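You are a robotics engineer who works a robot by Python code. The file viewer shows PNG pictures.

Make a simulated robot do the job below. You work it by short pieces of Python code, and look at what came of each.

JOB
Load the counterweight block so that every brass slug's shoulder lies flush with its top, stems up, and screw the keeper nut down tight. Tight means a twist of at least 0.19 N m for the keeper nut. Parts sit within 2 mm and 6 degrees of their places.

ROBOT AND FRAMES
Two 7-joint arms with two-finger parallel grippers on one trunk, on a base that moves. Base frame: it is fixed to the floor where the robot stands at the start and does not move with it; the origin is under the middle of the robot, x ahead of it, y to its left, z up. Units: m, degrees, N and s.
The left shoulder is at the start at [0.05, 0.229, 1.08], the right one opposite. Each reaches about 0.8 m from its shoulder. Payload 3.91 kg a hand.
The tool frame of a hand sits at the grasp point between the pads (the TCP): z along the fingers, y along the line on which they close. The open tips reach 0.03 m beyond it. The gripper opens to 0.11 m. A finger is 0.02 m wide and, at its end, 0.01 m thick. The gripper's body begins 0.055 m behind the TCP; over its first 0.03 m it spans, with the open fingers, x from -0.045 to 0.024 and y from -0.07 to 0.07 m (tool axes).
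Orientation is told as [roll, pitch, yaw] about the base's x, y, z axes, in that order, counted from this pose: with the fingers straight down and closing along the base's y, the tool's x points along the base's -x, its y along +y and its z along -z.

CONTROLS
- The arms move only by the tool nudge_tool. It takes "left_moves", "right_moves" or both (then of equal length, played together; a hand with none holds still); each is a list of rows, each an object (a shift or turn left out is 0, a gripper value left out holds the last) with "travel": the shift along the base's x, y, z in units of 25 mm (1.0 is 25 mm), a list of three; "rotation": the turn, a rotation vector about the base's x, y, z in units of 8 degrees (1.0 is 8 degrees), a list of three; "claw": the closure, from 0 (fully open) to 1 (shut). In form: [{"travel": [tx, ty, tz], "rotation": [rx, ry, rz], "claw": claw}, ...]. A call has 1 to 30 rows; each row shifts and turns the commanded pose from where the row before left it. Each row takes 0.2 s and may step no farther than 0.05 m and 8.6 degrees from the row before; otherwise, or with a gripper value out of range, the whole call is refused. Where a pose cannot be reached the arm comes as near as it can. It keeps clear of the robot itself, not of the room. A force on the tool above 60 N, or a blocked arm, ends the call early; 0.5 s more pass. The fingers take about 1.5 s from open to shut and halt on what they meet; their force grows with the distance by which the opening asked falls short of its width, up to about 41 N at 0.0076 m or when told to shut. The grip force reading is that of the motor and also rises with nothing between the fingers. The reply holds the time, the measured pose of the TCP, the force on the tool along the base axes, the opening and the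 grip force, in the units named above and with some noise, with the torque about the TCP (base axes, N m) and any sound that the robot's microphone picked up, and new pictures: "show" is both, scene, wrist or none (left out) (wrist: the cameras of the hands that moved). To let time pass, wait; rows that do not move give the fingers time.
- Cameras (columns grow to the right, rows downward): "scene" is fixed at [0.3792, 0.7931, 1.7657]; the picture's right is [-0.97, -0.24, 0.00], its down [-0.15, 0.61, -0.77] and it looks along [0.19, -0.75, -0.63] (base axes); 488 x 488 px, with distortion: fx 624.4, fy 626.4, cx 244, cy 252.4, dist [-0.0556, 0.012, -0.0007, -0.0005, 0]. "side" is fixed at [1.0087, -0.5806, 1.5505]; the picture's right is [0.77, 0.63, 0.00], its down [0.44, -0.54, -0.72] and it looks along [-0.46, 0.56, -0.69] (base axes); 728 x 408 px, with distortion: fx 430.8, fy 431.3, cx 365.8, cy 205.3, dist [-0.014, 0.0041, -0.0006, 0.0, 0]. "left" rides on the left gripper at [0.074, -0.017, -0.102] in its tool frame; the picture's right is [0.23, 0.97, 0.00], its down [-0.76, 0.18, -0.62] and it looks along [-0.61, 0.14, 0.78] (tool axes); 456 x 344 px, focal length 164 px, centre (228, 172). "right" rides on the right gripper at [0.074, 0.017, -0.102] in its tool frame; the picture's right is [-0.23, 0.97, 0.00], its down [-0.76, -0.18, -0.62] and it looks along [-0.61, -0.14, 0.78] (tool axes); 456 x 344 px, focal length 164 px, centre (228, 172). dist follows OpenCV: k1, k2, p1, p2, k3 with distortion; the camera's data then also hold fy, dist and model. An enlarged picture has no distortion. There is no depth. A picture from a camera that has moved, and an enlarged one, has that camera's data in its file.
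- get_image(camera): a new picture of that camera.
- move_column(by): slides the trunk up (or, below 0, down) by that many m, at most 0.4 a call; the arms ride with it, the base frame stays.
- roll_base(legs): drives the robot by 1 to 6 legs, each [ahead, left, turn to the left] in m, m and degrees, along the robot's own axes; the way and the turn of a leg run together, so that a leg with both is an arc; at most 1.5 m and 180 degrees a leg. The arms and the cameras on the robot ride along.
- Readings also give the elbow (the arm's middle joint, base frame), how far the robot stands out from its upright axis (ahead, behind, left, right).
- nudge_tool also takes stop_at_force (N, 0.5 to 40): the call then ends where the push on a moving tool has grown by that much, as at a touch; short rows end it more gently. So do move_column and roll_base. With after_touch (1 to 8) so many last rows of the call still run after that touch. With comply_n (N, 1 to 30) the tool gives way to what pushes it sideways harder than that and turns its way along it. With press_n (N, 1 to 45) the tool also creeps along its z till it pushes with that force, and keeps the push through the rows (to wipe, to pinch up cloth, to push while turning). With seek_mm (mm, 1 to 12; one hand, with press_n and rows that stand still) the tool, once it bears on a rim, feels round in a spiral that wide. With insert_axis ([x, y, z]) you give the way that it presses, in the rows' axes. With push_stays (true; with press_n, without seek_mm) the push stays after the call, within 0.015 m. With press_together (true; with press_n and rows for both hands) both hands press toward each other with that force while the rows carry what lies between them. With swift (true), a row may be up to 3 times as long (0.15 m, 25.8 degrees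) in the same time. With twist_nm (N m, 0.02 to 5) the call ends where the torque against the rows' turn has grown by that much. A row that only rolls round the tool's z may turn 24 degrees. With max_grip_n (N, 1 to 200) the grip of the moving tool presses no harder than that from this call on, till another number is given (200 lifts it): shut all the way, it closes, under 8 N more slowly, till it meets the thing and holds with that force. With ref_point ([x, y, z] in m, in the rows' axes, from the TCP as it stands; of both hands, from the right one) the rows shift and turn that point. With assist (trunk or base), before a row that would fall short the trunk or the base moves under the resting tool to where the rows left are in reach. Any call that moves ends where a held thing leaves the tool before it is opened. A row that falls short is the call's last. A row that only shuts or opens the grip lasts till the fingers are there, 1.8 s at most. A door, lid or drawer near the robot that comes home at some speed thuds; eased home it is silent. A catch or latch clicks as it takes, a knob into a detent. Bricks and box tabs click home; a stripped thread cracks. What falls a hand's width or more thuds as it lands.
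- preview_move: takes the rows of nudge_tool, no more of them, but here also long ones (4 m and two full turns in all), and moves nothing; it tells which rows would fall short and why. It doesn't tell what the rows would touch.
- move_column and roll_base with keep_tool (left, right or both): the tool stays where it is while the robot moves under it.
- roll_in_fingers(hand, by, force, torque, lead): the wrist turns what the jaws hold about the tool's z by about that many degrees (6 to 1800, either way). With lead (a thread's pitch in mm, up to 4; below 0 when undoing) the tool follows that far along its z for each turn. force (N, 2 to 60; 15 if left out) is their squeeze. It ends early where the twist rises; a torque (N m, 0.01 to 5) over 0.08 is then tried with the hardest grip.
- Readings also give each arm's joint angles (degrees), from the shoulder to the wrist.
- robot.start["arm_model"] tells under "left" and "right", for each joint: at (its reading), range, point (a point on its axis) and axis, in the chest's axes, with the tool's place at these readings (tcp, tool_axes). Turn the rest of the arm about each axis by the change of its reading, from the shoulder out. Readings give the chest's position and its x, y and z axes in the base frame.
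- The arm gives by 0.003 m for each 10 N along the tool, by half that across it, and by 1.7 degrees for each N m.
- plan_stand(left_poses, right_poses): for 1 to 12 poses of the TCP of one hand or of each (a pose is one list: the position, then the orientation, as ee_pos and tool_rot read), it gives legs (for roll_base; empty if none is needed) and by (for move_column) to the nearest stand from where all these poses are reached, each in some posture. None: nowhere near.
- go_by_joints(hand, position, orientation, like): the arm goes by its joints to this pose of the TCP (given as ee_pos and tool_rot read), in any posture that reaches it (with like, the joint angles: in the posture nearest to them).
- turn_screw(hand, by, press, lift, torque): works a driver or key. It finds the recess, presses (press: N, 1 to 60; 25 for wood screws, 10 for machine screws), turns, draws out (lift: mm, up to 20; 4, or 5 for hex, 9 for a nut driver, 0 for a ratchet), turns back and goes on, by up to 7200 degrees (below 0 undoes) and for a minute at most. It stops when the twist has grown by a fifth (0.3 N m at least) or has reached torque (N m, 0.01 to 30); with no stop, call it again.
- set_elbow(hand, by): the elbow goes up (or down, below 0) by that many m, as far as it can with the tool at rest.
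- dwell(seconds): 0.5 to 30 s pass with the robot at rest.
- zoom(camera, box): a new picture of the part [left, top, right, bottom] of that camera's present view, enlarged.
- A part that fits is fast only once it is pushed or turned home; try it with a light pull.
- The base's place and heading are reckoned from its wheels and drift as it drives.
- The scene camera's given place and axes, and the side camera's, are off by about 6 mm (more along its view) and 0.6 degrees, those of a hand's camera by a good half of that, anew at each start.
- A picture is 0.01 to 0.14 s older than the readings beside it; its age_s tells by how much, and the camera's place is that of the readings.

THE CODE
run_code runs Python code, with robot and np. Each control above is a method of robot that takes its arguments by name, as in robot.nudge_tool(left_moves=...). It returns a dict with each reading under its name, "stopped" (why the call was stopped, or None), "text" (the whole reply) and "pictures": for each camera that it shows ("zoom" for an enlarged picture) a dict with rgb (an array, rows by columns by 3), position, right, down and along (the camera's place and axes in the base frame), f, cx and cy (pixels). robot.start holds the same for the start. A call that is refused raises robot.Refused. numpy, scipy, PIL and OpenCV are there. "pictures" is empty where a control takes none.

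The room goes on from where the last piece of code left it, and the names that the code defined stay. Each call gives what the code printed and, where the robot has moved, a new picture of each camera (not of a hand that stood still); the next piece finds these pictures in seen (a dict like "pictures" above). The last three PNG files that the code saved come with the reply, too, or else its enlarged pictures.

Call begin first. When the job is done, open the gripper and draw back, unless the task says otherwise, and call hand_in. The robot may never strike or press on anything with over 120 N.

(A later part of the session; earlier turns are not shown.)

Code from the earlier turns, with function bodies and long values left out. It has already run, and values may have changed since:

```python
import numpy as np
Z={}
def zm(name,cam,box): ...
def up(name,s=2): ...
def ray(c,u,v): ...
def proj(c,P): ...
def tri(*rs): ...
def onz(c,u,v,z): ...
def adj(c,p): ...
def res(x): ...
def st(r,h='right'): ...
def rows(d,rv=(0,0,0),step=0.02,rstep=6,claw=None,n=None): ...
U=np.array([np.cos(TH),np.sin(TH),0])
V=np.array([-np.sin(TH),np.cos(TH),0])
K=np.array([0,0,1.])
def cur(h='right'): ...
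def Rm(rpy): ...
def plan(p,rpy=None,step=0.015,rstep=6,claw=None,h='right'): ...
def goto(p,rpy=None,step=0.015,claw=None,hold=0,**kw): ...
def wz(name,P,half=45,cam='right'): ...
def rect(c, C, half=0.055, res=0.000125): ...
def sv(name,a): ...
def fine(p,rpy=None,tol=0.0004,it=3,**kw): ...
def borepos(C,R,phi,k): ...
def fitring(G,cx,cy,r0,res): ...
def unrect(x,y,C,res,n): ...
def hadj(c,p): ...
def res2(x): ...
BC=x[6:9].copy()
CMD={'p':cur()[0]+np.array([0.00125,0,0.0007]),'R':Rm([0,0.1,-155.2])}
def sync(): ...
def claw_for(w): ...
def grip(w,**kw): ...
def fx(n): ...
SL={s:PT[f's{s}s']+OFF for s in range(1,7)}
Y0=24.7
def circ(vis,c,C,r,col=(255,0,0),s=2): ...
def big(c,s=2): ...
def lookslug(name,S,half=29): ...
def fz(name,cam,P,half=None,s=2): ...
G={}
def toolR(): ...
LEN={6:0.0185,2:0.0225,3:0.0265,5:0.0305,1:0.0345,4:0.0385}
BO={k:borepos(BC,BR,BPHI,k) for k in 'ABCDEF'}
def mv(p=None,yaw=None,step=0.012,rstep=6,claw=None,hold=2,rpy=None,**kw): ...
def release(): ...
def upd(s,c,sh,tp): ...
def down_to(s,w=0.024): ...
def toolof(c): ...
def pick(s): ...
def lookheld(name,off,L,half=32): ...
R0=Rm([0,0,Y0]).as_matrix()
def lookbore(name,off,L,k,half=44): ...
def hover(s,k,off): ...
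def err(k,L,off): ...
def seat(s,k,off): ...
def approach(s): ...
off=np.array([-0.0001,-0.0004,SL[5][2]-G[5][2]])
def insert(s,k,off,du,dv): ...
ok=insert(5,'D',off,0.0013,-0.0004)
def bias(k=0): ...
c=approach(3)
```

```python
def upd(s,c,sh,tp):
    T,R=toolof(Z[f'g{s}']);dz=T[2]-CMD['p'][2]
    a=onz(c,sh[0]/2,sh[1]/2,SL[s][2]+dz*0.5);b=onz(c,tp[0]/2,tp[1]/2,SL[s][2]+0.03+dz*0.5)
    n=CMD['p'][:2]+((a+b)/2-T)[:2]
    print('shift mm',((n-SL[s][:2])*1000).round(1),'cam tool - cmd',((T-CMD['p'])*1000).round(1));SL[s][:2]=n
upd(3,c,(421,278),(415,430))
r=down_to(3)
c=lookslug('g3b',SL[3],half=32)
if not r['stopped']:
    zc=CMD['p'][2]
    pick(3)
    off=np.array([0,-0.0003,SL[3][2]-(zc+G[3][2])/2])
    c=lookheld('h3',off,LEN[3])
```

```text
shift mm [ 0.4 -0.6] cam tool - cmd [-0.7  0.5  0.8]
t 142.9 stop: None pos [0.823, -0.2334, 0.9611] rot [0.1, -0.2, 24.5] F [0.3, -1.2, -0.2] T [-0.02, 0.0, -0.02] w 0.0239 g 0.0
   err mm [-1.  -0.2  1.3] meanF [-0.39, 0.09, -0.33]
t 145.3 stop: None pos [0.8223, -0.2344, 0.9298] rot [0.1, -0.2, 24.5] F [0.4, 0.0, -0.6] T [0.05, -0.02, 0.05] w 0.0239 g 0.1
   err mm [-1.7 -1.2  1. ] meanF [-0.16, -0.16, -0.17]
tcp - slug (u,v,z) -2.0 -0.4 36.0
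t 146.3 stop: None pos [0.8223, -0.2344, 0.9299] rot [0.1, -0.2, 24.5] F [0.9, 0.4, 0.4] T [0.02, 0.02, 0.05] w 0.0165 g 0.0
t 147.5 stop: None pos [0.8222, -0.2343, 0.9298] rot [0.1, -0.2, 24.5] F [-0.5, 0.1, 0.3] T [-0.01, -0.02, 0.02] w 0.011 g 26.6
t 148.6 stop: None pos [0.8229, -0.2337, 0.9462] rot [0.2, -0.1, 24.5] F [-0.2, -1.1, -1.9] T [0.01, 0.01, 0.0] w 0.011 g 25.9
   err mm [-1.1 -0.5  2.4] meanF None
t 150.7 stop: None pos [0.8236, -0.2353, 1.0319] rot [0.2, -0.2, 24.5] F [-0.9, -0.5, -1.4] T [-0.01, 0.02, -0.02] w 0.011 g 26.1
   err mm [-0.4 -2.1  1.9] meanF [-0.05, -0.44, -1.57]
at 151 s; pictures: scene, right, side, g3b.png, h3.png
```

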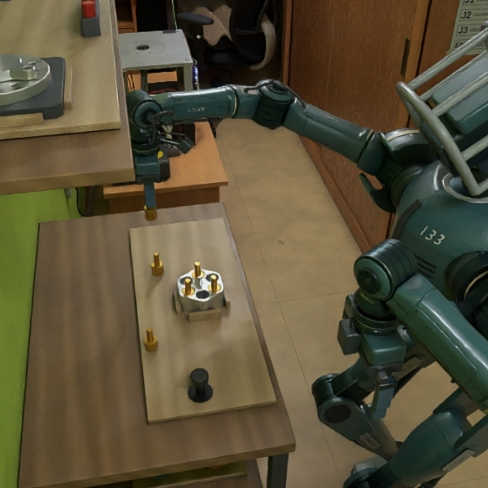

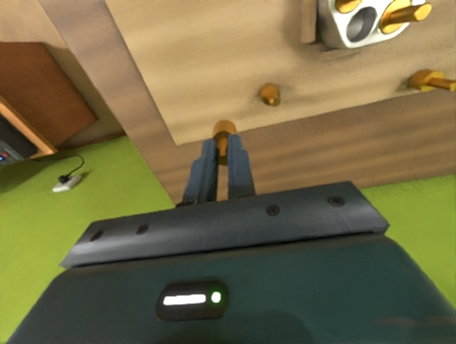

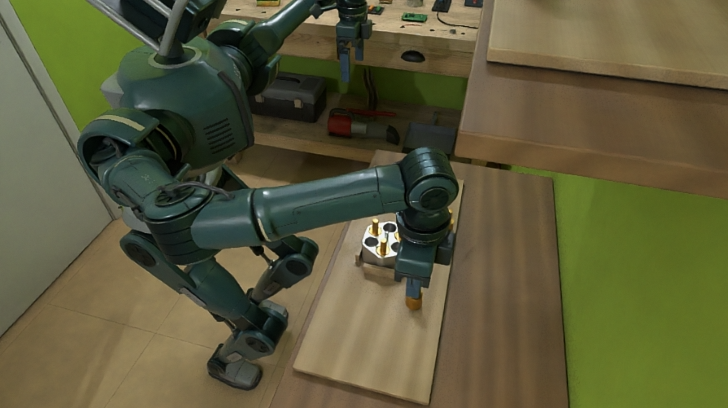

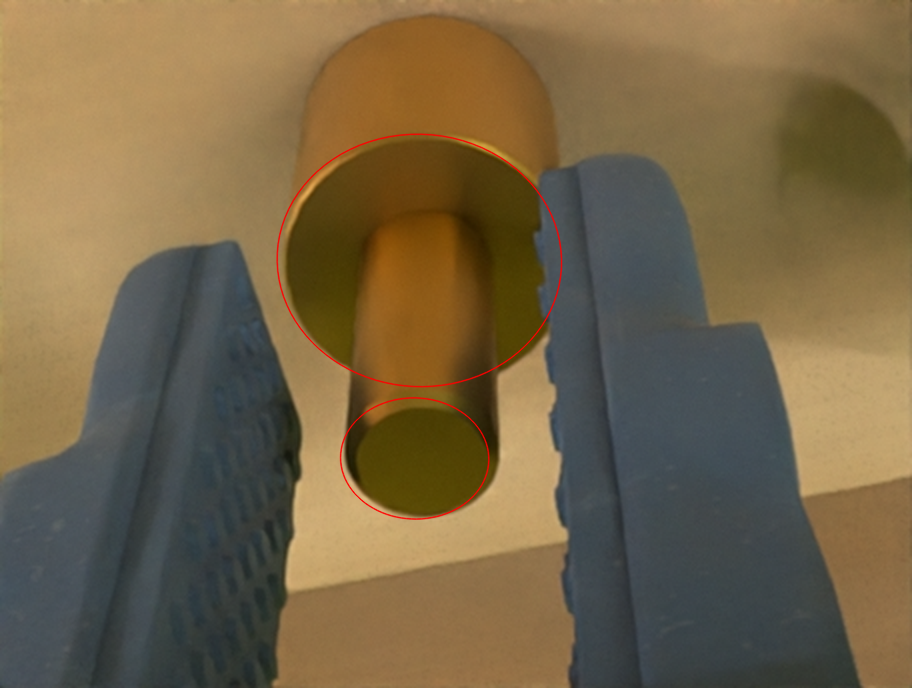

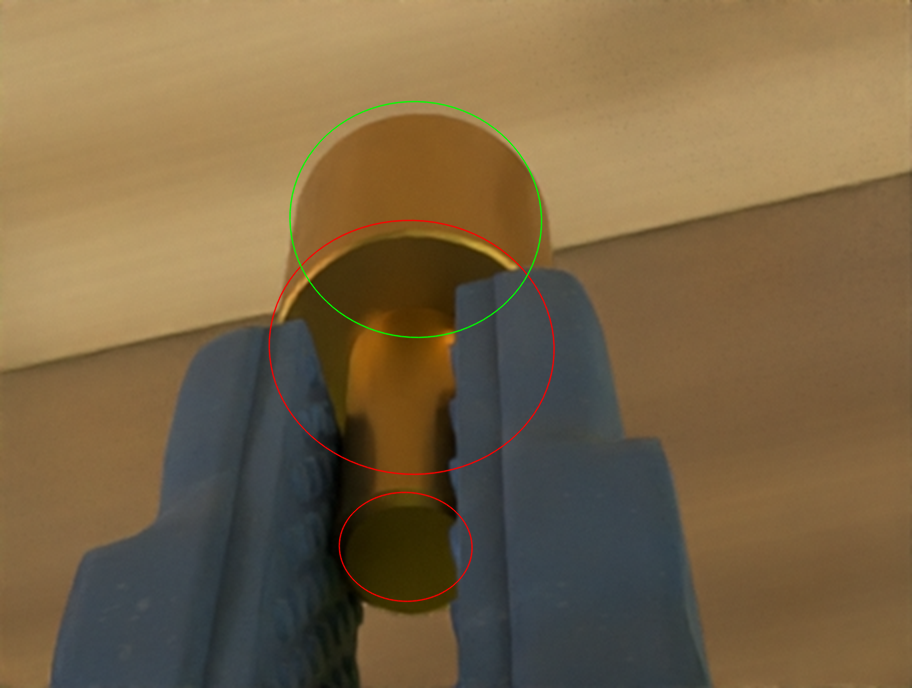

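```python
off[:2]=[0.0011,-0.0001]
c=hover(3,'A',off)
```

```text
t 154.3 stop: None pos [0.6656, -0.0838, 1.0308] rot [0.2, -0.1, 24.5] F [0.2, 0.2, -1.9] T [0.03, 0.0, 0.0] w 0.011 g 26.6
   err mm [-0.4 -1.2  0.8] meanF None
t 156.7 stop: None pos [0.665, -0.083, 0.9873] rot [0.1, -0.2, 24.5] F [0.0, -0.2, -2.4] T [0.0, 0.01, -0.01] w 0.011 g 26.3
   err mm [-1.  -0.4  1. ] meanF [-0.09, 0.04, -1.48]
t 158.8 stop: None pos [0.6653, -0.0839, 0.977] rot [0.1, -0.1, 24.5] F [-0.4, 0.2, -1.8] T [0.01, 0.05, -0.02] w 0.011 g 26.6
   err mm [-0.7 -1.3 -0.3] meanF [0.4, -0.02, -1.85]
picture: bottom - bore (u,v,z) mm -0.6 -1.2 4.6
at 159 s; pictures: scene, right, side, i3.png
```

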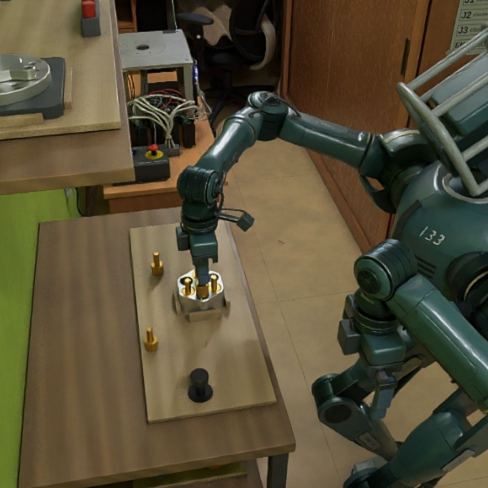

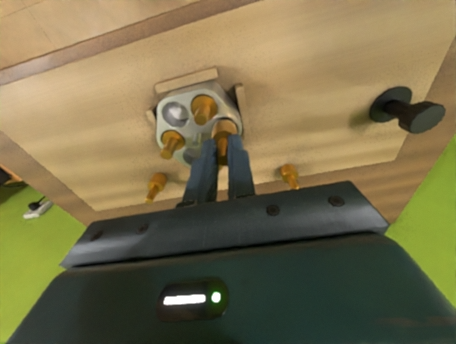

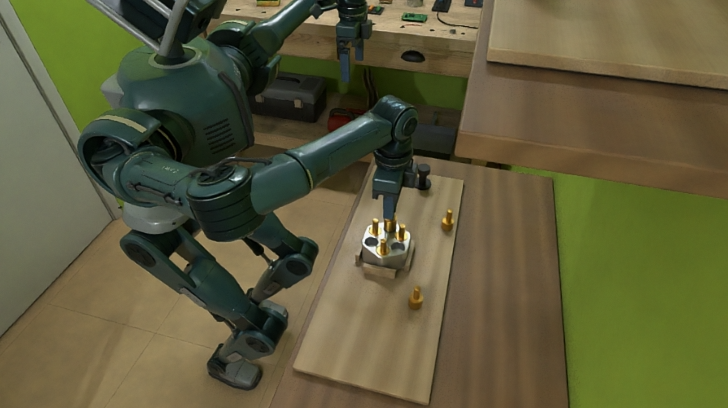

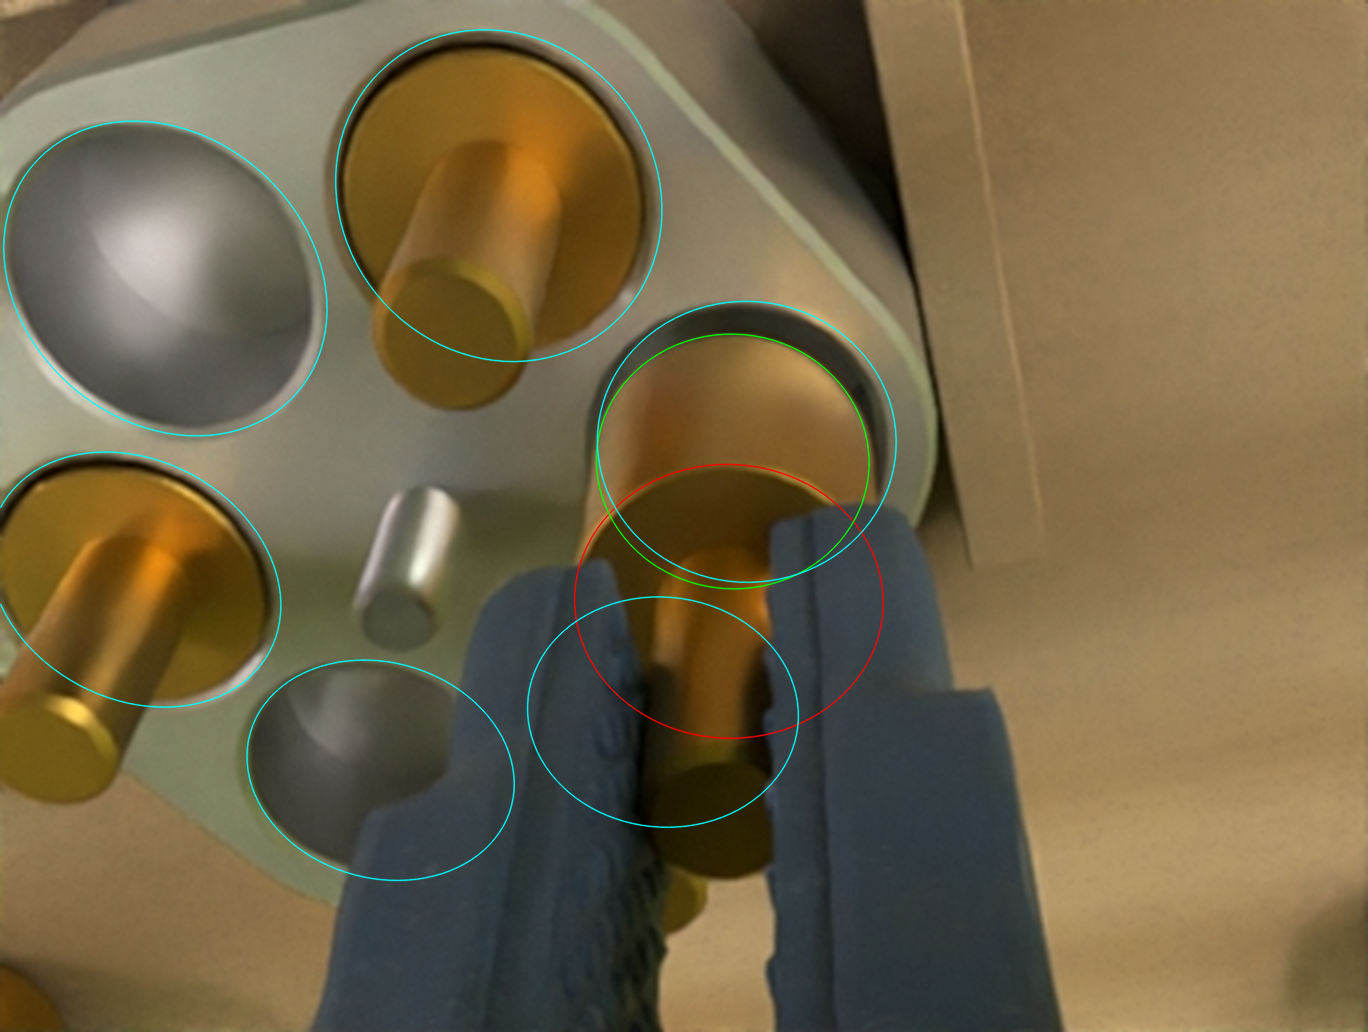

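```python
ok=insert(3,'A',off,0.0004,0.0005);print(ok, CMD['p']+R0@off-BO['A'])
if ok:
    release()
    c=approach(2)
    fz('a_sc','scene',BC+K*0.01);
```

```text
t 160.0 stop: None pos [0.6663, -0.0832, 0.977] rot [0.2, -0.1, 24.5] F [-0.5, 0.0, -1.8] T [0.01, 0.03, -0.03] w 0.011 g 26.4
   err mm [ 0.1 -1.2  0.7] meanF [-0.03, -0.09, -1.58]
   bottom - bore (u,v,z) mm 0.1 -0.4 2.7  shoulder over top 29.2
t 162.6 stop: None pos [0.6651, -0.0824, 0.9674] rot [0.1, -0.1, 24.5] F [-1.0, -0.2, -1.7] T [0.01, 0.03, 0.03] w 0.011 g 26.7
   err mm [-1.1 -0.4  0.1] meanF [-0.35, -0.39, -1.44]
   bottom - bore (u,v,z) mm -0.6 0.7 -6.9  shoulder over top 19.6
t 164.9 stop: None pos [0.6657, -0.0832, 0.9517] rot [0.1, -0.1, 24.5] F [0.2, -0.5, -2.4] T [0.0, -0.03, -0.01] w 0.011 g 26.0
   err mm [-0.4 -1.1  0.9] meanF [-0.13, -0.18, -1.28]
   bottom - bore (u,v,z) mm -0.4 -0.3 -22.6  shoulder over top 3.9
t 168.0 stop: stopped in row 13 (right hand): the force on the tool changed by as much as was asked; the commanded pose now lies on the row's line, as far along as the tool got pos [0.6666, -0.0835, 0.9469] rot [0.1, -0.2, 24.5] F [-0.6, 0.2, 0.2] T [0.0, -0.01, -0.05] w 0.011 g 26.5
   err mm [ 0.5 -1.4  0. ] meanF [0.9, -0.24, 4.29]
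   bottom - bore (u,v,z) mm 0.4 -0.9 -27.4  shoulder over top -0.9
t 168.5 stop: None pos [0.6666, -0.0835, 0.9469] rot [0.1, -0.2, 24.5] F [0.5, 0.1, 0.9] T [0.01, -0.03, 0.0] w 0.011 g 25.9
[0.54, 0.09, -0.19]
True [ 0.00010197  0.0005629  -0.00087855]
t 169.4 stop: None pos [0.6666, -0.0835, 0.9469] rot [0.1, -0.2, 24.5] F [-0.2, 0.7, -0.9] T [0.01, 0.01, 0.01] w 0.0182 g 0.0
t 171.6 stop: None pos [0.6649, -0.0836, 0.9816] rot [0.1, -0.2, 24.5] F [0.3, 0.4, 0.1] T [0.0, 0.02, 0.0] w 0.0182 g 0.0
   err mm [-1.2 -1.5 -0.3] meanF None
t 172.3 stop: None pos [0.6654, -0.0838, 1.0037] rot [0.2, -0.1, 24.5] F [0.3, 0.9, -0.4] T [0.0, 0.01, 0.0] w 0.0182 g 0.2
   err mm [-0.7 -1.7 -1.3] meanF None
t 174.9 stop: None pos [0.7985, -0.1763, 1.0056] rot [0.2, -0.1, 24.5] F [-0.5, -0.4, -0.2] T [-0.02, 0.01, 0.0] w 0.034 g 0.0
   err mm [ 0.8 -3.4  0.6] meanF None
t 176.6 stop: None pos [0.7981, -0.1746, 0.9652] rot [0.1, -0.1, 24.5] F [-0.4, -0.9, -0.3] T [0.0, 0.01, -0.01] w 0.034 g 0.2
   err mm [ 0.4 -1.7  0.1] meanF [0.22, 0.03, -0.08]
at 177 s; pictures: scene, right, side, g2.png, a_sc.png
```

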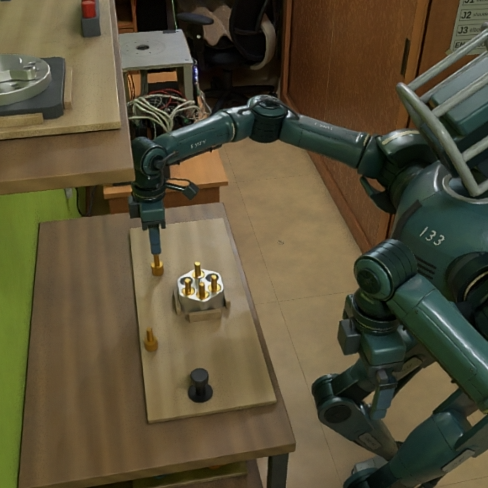

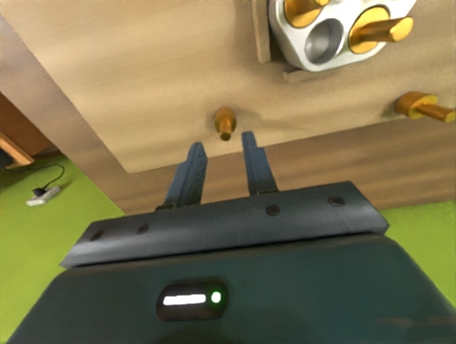

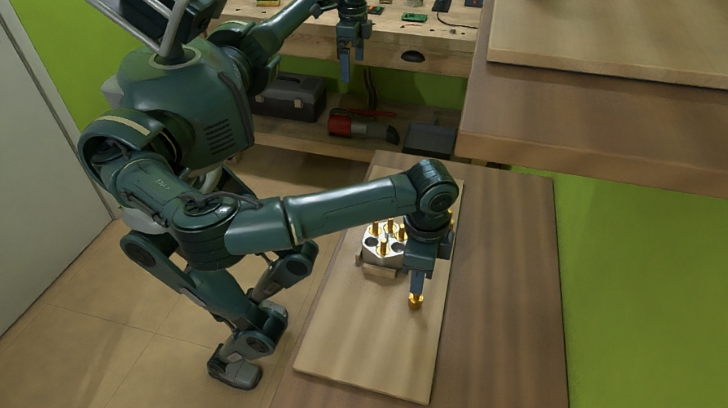

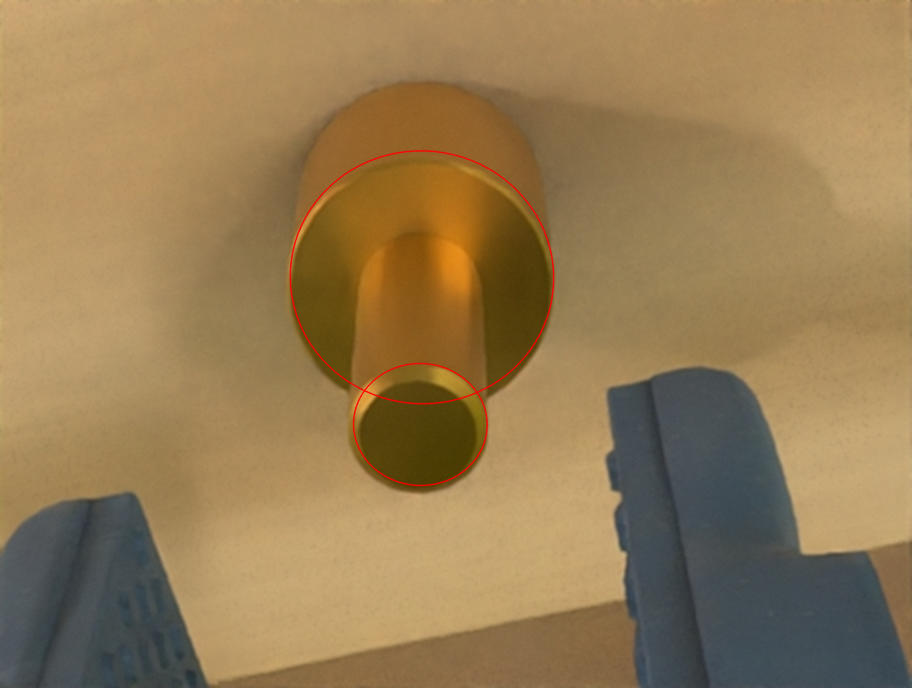

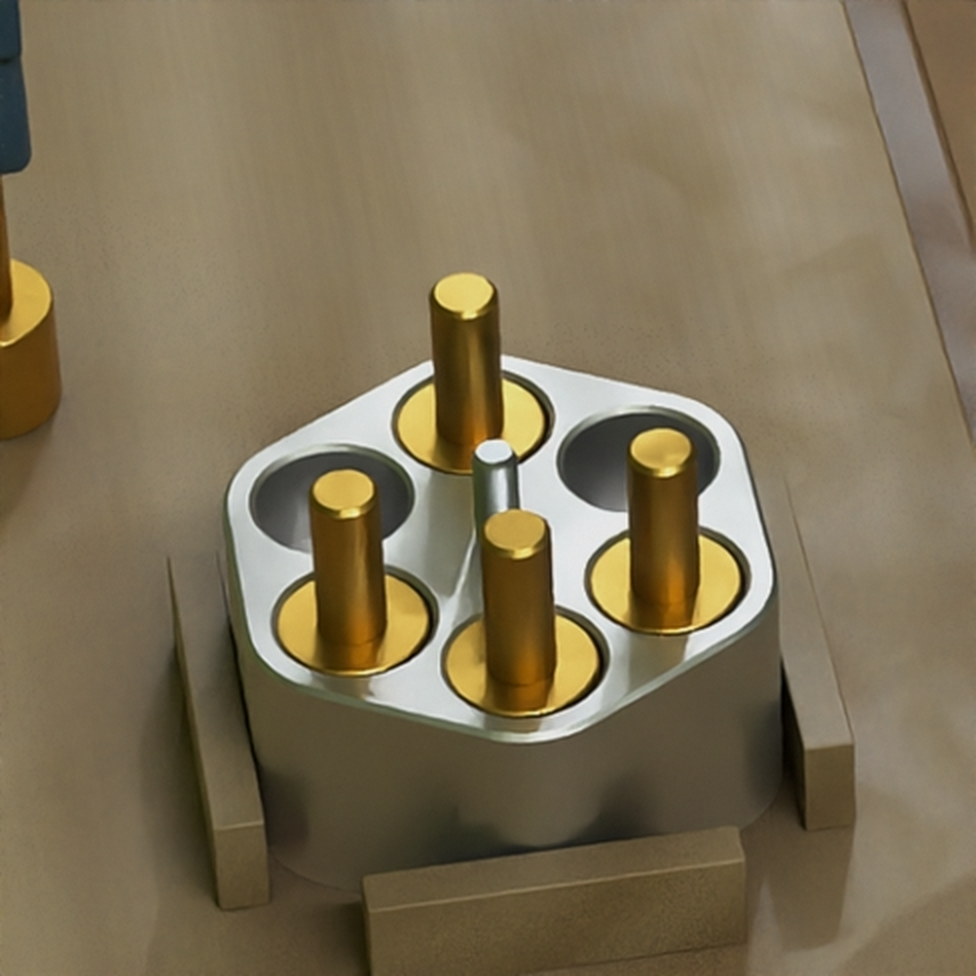

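```python
upd(2,c,(421,284),(418,434))
def take(s):
    r=down_to(s)
    c=lookslug(f'g{s}b',SL[s],half=32)
    assert not r['stopped']
    zc=CMD['p'][2]
    pick(s)
    off=np.array([0.0005,-0.0002,SL[s][2]-(zc+G[s][2])/2])
    c=lookheld(f'h{s}',off,LEN[s]);return off
off=take(2)
```

```text
shift mm [-0.2  1.1] cam tool - cmd [ 0.  -1.3  2.9]
t 177.3 stop: None pos [0.7977, -0.1724, 0.9572] rot [0.0, -0.3, 24.5] F [0.2, 1.0, -0.4] T [0.01, 0.01, -0.01] w 0.0233 g 0.1
   err mm [ 0.2 -0.6  1.1] meanF [0.06, 0.01, 0.15]
t 179.7 stop: None pos [0.798, -0.1732, 0.9247] rot [0.0, -0.2, 24.5] F [-0.2, -0.6, 0.2] T [0.03, 0.0, -0.05] w 0.0233 g 0.1
   err mm [ 0.5 -1.4 -0.4] meanF [-0.15, 0.01, -0.11]
tcp - slug (u,v,z) -0.1 -1.5 34.6
t 181.1 stop: None pos [0.798, -0.1732, 0.9248] rot [0.1, -0.3, 24.4] F [-0.2, -0.4, -0.5] T [-0.01, 0.02, -0.02] w 0.0175 g 0.0
t 182.3 stop: None pos [0.798, -0.1732, 0.9249] rot [0.0, -0.3, 24.4] F [-0.1, 0.6, -1.1] T [0.0, -0.02, 0.03] w 0.0109 g 27.5
t 183.6 stop: None pos [0.799, -0.1738, 0.9419] rot [0.1, -0.3, 24.4] F [0.1, -0.9, -1.9] T [0.03, -0.03, 0.02] w 0.0109 g 27.3
   err mm [ 1.5 -2.   1.8] meanF None
t 185.7 stop: None pos [0.7989, -0.1744, 1.0293] rot [0.2, -0.2, 24.5] F [0.8, -0.2, -1.7] T [-0.02, 0.0, -0.02] w 0.0109 g 26.5
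   err mm [ 1.4 -2.6 -0.7] meanF [0.23, -0.36, -1.39]
at 186 s; pictures: scene, right, side, g2b.png, h2.png
```

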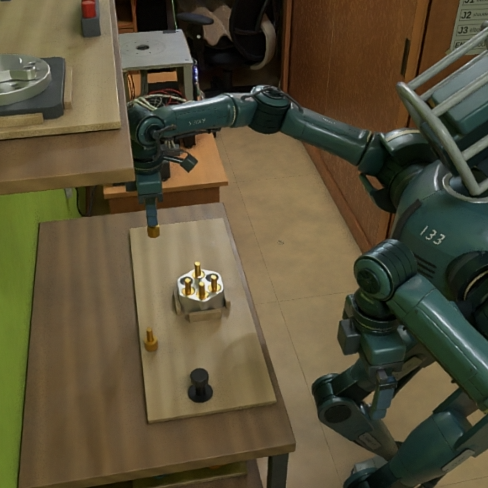

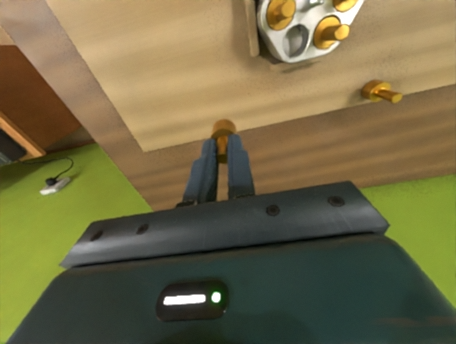

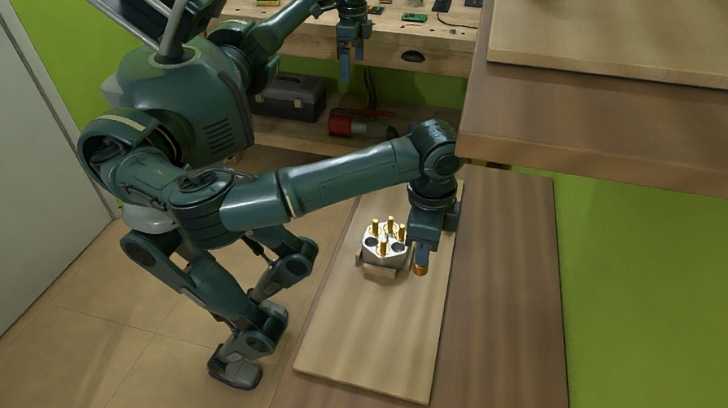

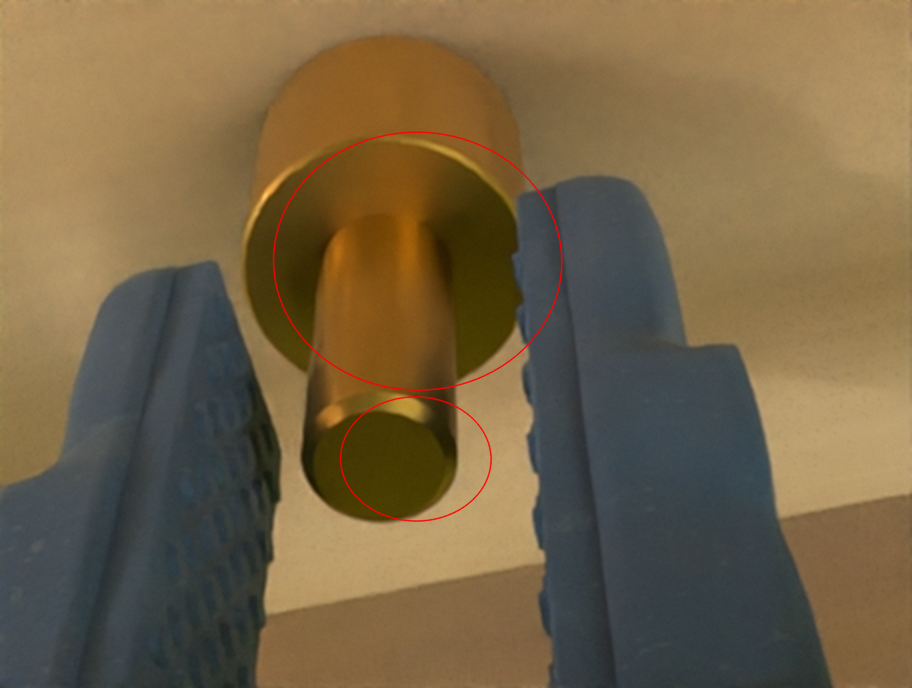

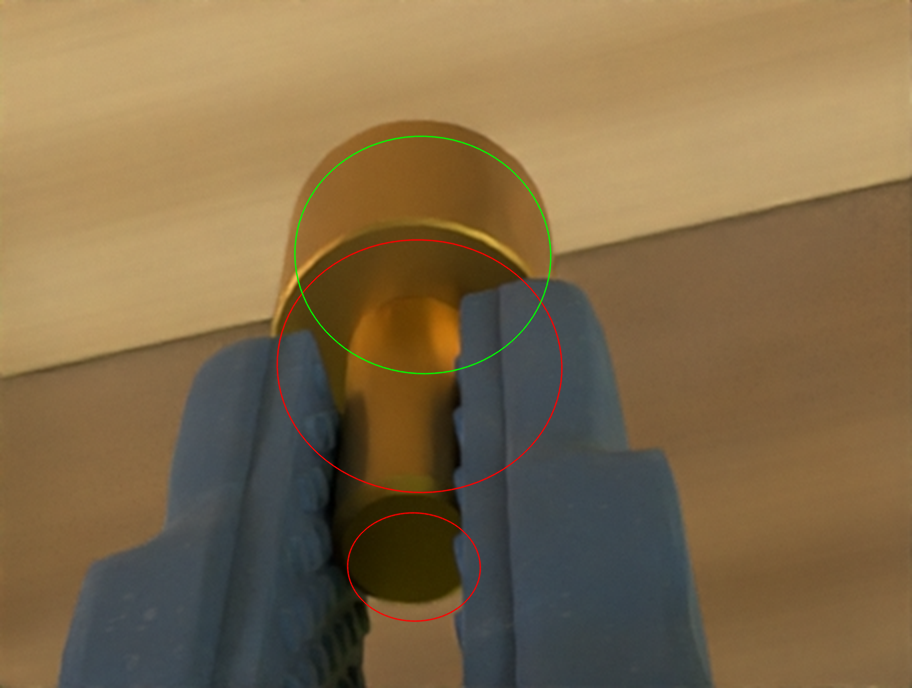

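```python
off[:2]=[-0.0013,-0.0002]
CMD['p']=CMD['p']+np.array([0,-0.0006,0])
c=hover(2,'E',off)
fz('a_si','side',BC+K*0.01);
```

```text
t 188.1 stop: None pos [0.6643, -0.1373, 1.0309] rot [0.1, -0.3, 24.5] F [-0.2, 0.0, -0.7] T [-0.01, 0.01, 0.0] w 0.0109 g 27.2
   err mm [ 0.6 -2.1  0.9] meanF None
t 190.6 stop: None pos [0.6634, -0.1357, 0.9814] rot [0.2, -0.3, 24.5] F [-1.0, -0.9, -1.5] T [0.01, -0.01, -0.02] w 0.0109 g 26.8
   err mm [-0.3 -0.5 -0.3] meanF [0.1, -0.02, -1.34]
t 192.8 stop: None pos [0.6643, -0.1352, 0.9719] rot [-0.1, -0.3, 24.4] F [-0.5, 1.0, -2.2] T [-0.01, 0.01, 0.0] w 0.0109 g 27.0
   err mm [ 0.6  0.  -0.8] meanF [0.53, 0.1, -1.68]
picture: bottom - bore (u,v,z) mm 0.7 -1.1 3.4
at 193 s; pictures: scene, right, side, i2.png, a_si.png
```

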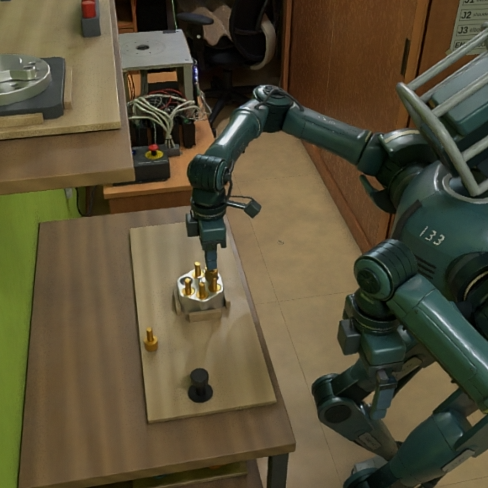

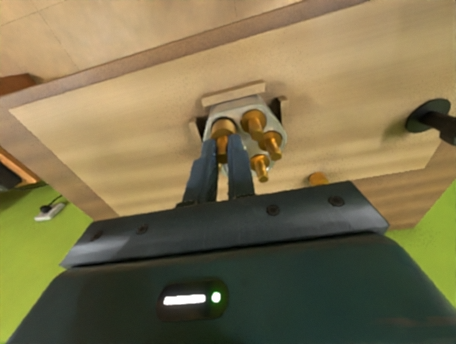

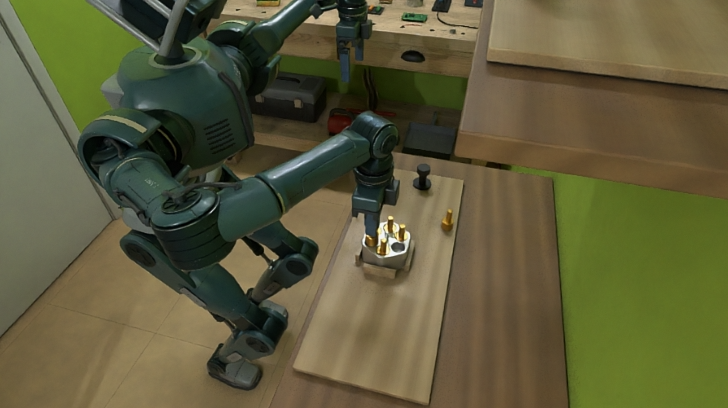

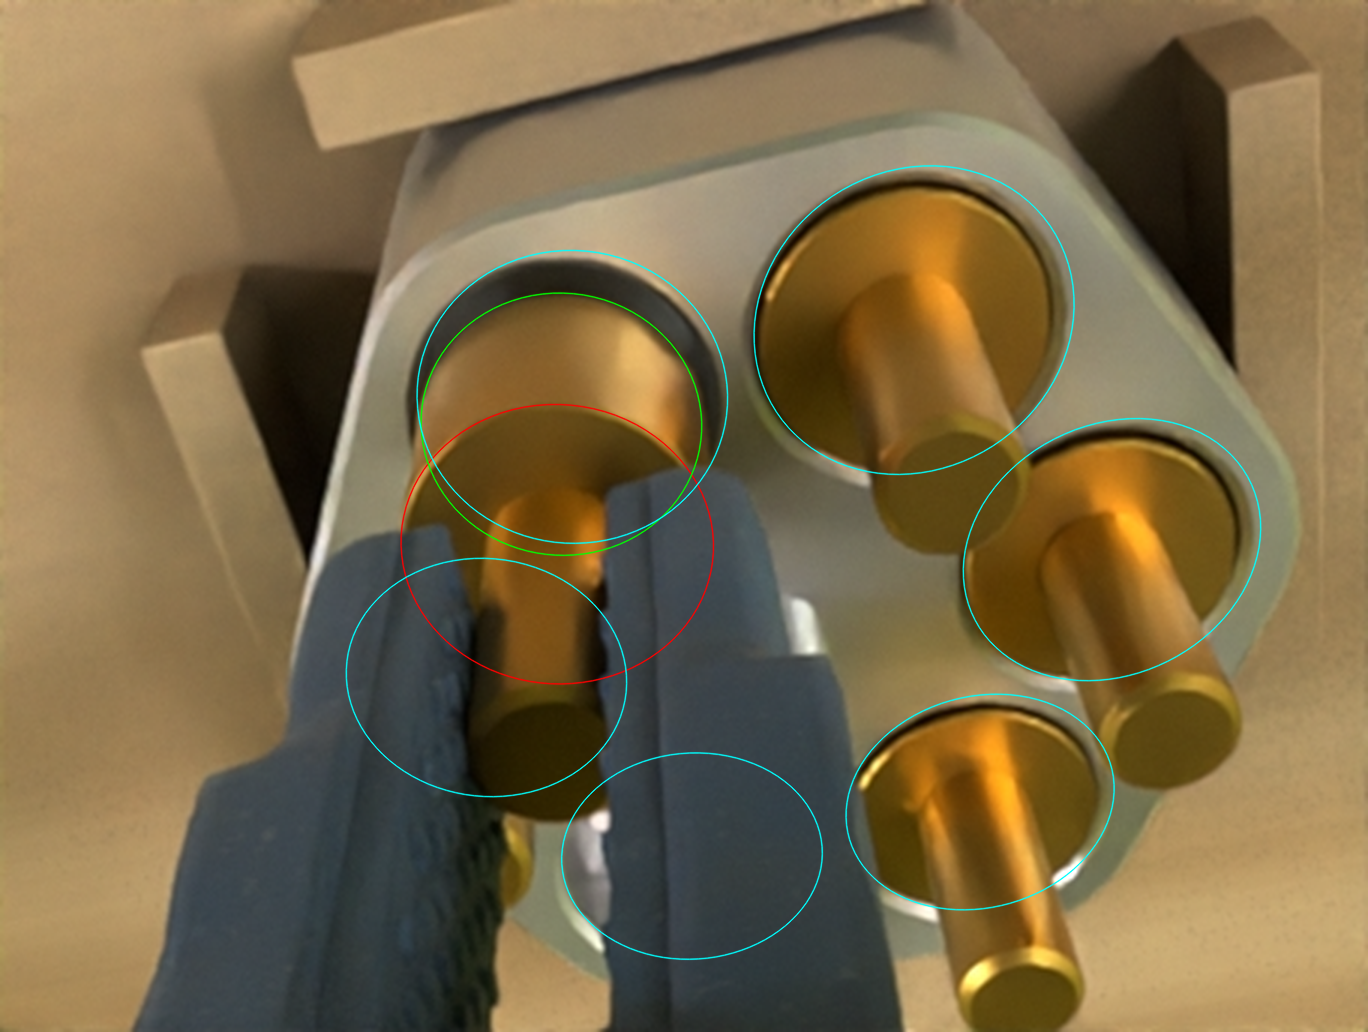

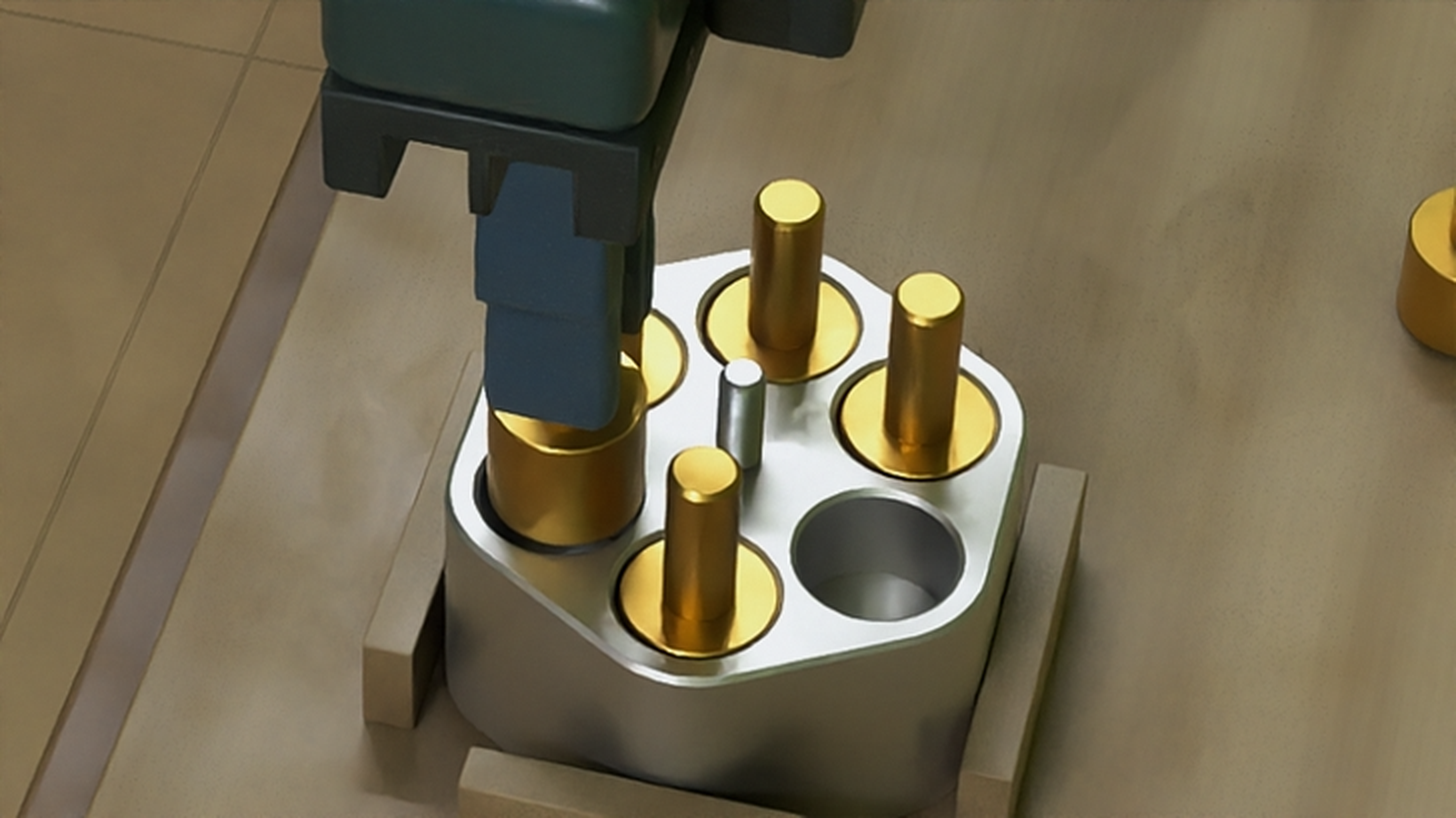

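```python
def release():
    grip(0.0165)
    p=CMD['p'].copy();p[2]+=0.035
    r=mv(p,step=0.004,hold=0,stop_at_force=6)
    assert not r['stopped']
    p[2]=1.005
    return mv(p,step=0.012,hold=0)
ok=insert(2,'E',off,-0.0006,0.0003);print(ok, CMD['p']+R0@off-BO['E'])
if ok:
    release()
    c=approach(6)
    fz('a_si','side',BC+K*0.01);
```

```text
t 193.8 stop: None pos [0.6644, -0.1352, 0.9715] rot [-0.1, -0.3, 24.4] F [-0.8, -0.9, -1.4] T [0.03, -0.03, 0.03] w 0.0109 g 27.3
   err mm [ 1.4  0.  -0.2] meanF [-0.05, 0.3, -1.53]
   bottom - bore (u,v,z) mm 0.9 -0.4 1.8  shoulder over top 24.3
t 196.4 stop: None pos [0.6626, -0.1357, 0.9623] rot [0.2, -0.3, 24.4] F [0.1, 1.9, -1.1] T [0.12, 0.04, 0.04] w 0.0109 g 27.5
   err mm [-0.4 -0.5 -0.4] meanF [-0.3, 1.25, -1.41]
   bottom - bore (u,v,z) mm -0.9 0.2 -7.4  shoulder over top 15.1
t 198.4 stop: None pos [0.6625, -0.1359, 0.9503] rot [-0.1, -0.3, 24.4] F [0.0, 0.5, -0.8] T [0.03, 0.03, 0.0] w 0.0109 g 26.6
   err mm [-0.5 -0.9  0.1] meanF [-0.11, 0.33, -1.14]
   bottom - bore (u,v,z) mm -1.1 -0.2 -19.4  shoulder over top 3.1
t 200.9 stop: stopped in row 10 (right hand): the force on the tool changed by as much as was asked; the commanded pose now lies on the row's line, as far along as the tool got pos [0.6622, -0.136, 0.9475] rot [0.0, -0.3, 24.4] F [-0.6, 0.6, 1.0] T [0.0, 0.03, -0.02] w 0.0109 g 27.4
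   err mm [-0.8 -1.   0. ] meanF None
   bottom - bore (u,v,z) mm -1.4 -0.1 -22.2  shoulder over top 0.3
t 201.4 stop: None pos [0.6622, -0.136, 0.9474] rot [-0.1, -0.3, 24.4] F [0.3, -0.4, -0.4] T [-0.01, 0.02, 0.0] w 0.0109 g 27.2
[-0.23, 0.42, 0.2]
True [-0.00071547  0.00020933  0.00034172]
t 202.3 stop: None pos [0.662, -0.1371, 0.9478] rot [-0.1, -0.3, 24.4] F [0.3, -0.1, -0.4] T [0.03, 0.01, 0.0] w 0.0168 g 0.0
t 204.5 stop: None pos [0.6633, -0.1363, 0.9822] rot [0.1, -0.3, 24.5] F [-0.3, 0.8, 0.2] T [0.02, -0.01, 0.01] w 0.0168 g 0.1
   err mm [ 0.3 -1.3 -0.3] meanF None
t 205.3 stop: None pos [0.663, -0.1366, 1.0053] rot [0.1, -0.3, 24.4] F [0.1, -0.1, 0.2] T [0.03, 0.01, -0.03] w 0.0168 g 0.0
   err mm [ 0.  -1.6  0.3] meanF None
t 209.0 stop: None pos [0.7367, 0.0362, 1.0055] rot [-0.1, -0.3, 24.4] F [0.1, 0.1, -0.4] T [0.0, -0.01, 0.0] w 0.0339 g 0.1
   err mm [-0.8 -0.1  0.5] meanF None
t 210.9 stop: None pos [0.7377, 0.0359, 0.9593] rot [0.0, -0.3, 24.3] F [0.2, 0.0, 0.6] T [0.01, -0.03, -0.02] w 0.0339 g 0.0
   err mm [ 0.2 -0.4 -1.4] meanF [-0.02, 0.3, 0.03]
at 211 s; pictures: scene, right, side, g6.png, a_si.png
```

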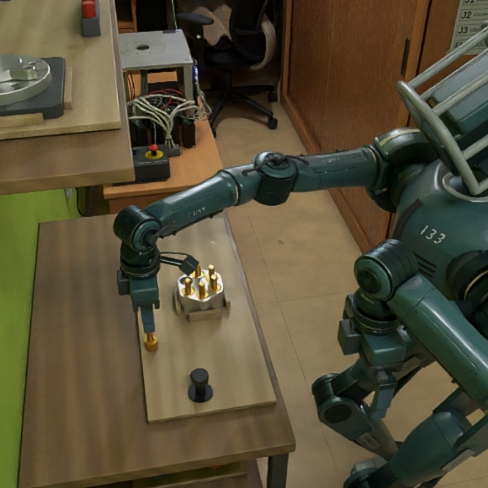

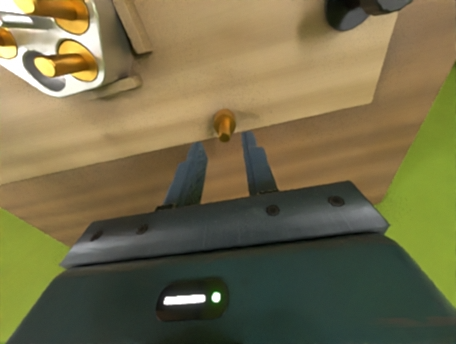

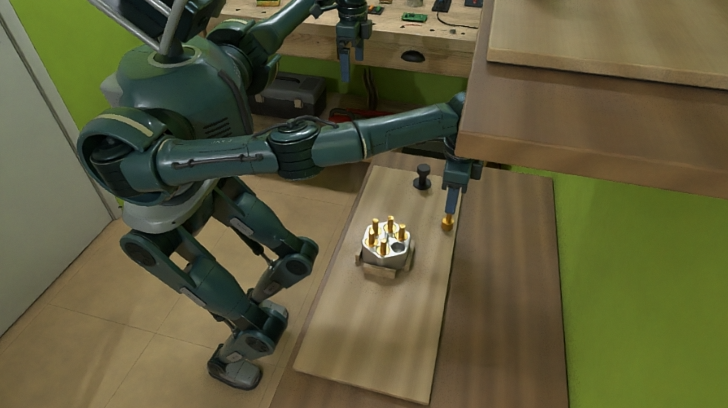

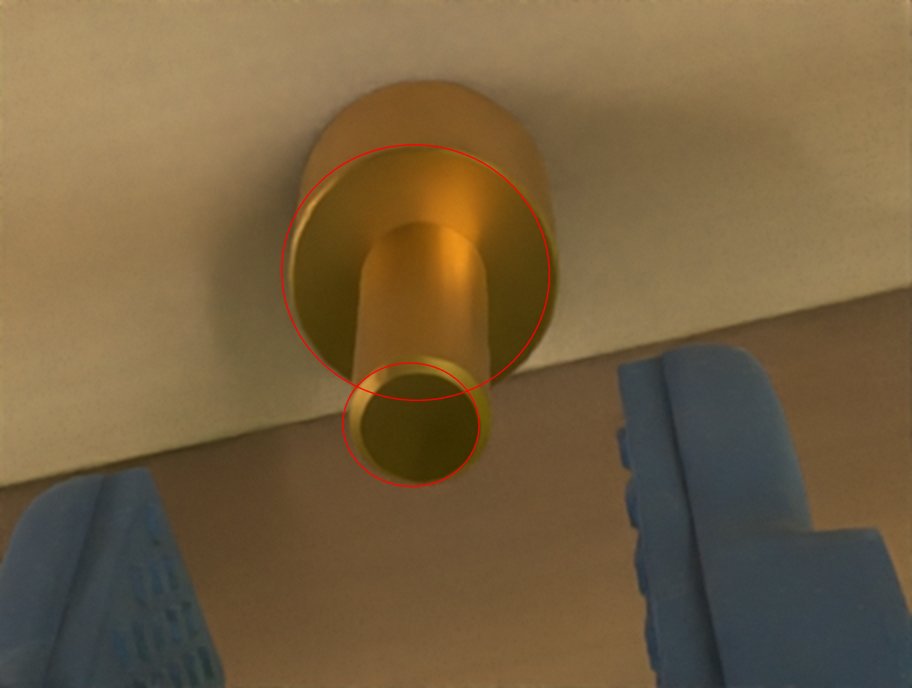

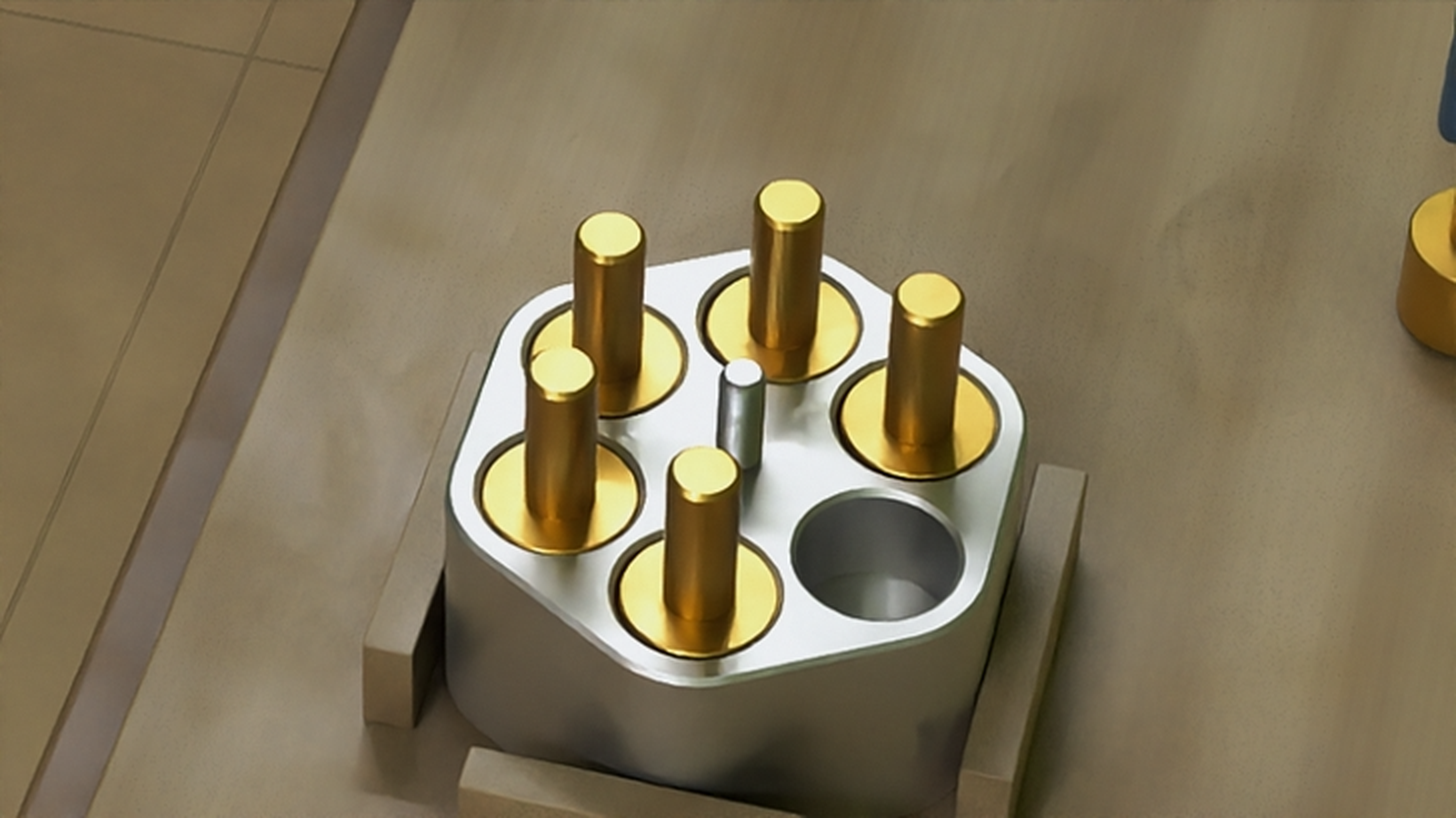

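```python
upd(6,c,(424,275),(420,428))
CMD['R']=Rm([0.05,-0.25,24.45]);mv(None,Y0)
off=take(6)
```

```text
shift mm [0.5 0.3] cam tool - cmd [-0.4  0.5 -1.2]
t 211.6 stop: None pos [0.7374, 0.0362, 0.9587] rot [0.0, -0.3, 24.3] F [0.3, 0.4, -0.2] T [0.0, 0.02, -0.01] w 0.0339 g 0.0
   err mm [-0.1 -0.1 -2. ] meanF [-0.03, 0.33, 0.41]
t 212.3 stop: None pos [0.7376, 0.0362, 0.9518] rot [0.0, -0.4, 24.9] F [-0.1, -0.6, -0.7] T [-0.01, 0.02, 0.0] w 0.0241 g 0.1
   err mm [-0.3 -0.4  0.1] meanF [0.57, 0.0, -0.08]
t 214.7 stop: None pos [0.7384, 0.036, 0.9199] rot [0.0, -0.4, 24.9] F [0.1, -1.1, 0.1] T [0.0, 0.01, -0.01] w 0.0241 g 0.0
   err mm [ 0.5 -0.6 -0.8] meanF [0.19, -0.1, 0.01]
tcp - slug (u,v,z) 0.2 -0.7 34.2
t 215.7 stop: None pos [0.7385, 0.0359, 0.92] rot [0.0, -0.4, 24.9] F [0.5, 0.0, 0.4] T [0.01, 0.0, 0.01] w 0.0169 g 0.0
t 216.9 stop: None pos [0.7385, 0.0358, 0.9199] rot [-0.1, -0.4, 24.9] F [0.3, 0.7, 0.5] T [0.02, 0.01, 0.04] w 0.011 g 27.2
t 218.7 stop: None pos [0.7375, 0.0356, 0.9339] rot [-0.1, -0.4, 24.9] F [-0.1, 0.0, -0.6] T [-0.01, 0.02, 0.0] w 0.011 g 27.3
   err mm [-0.4 -1.  -1.8] meanF None
t 220.3 stop: None pos [0.7381, 0.0341, 0.9979] rot [0.0, -0.3, 24.9] F [-0.1, -1.3, -0.3] T [-0.04, -0.03, 0.04] w 0.011 g 27.0
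   err mm [  0.2  -2.5 -32.1] meanF None
at 220 s; pictures: scene, right, side, g6b.png, h6.png
```

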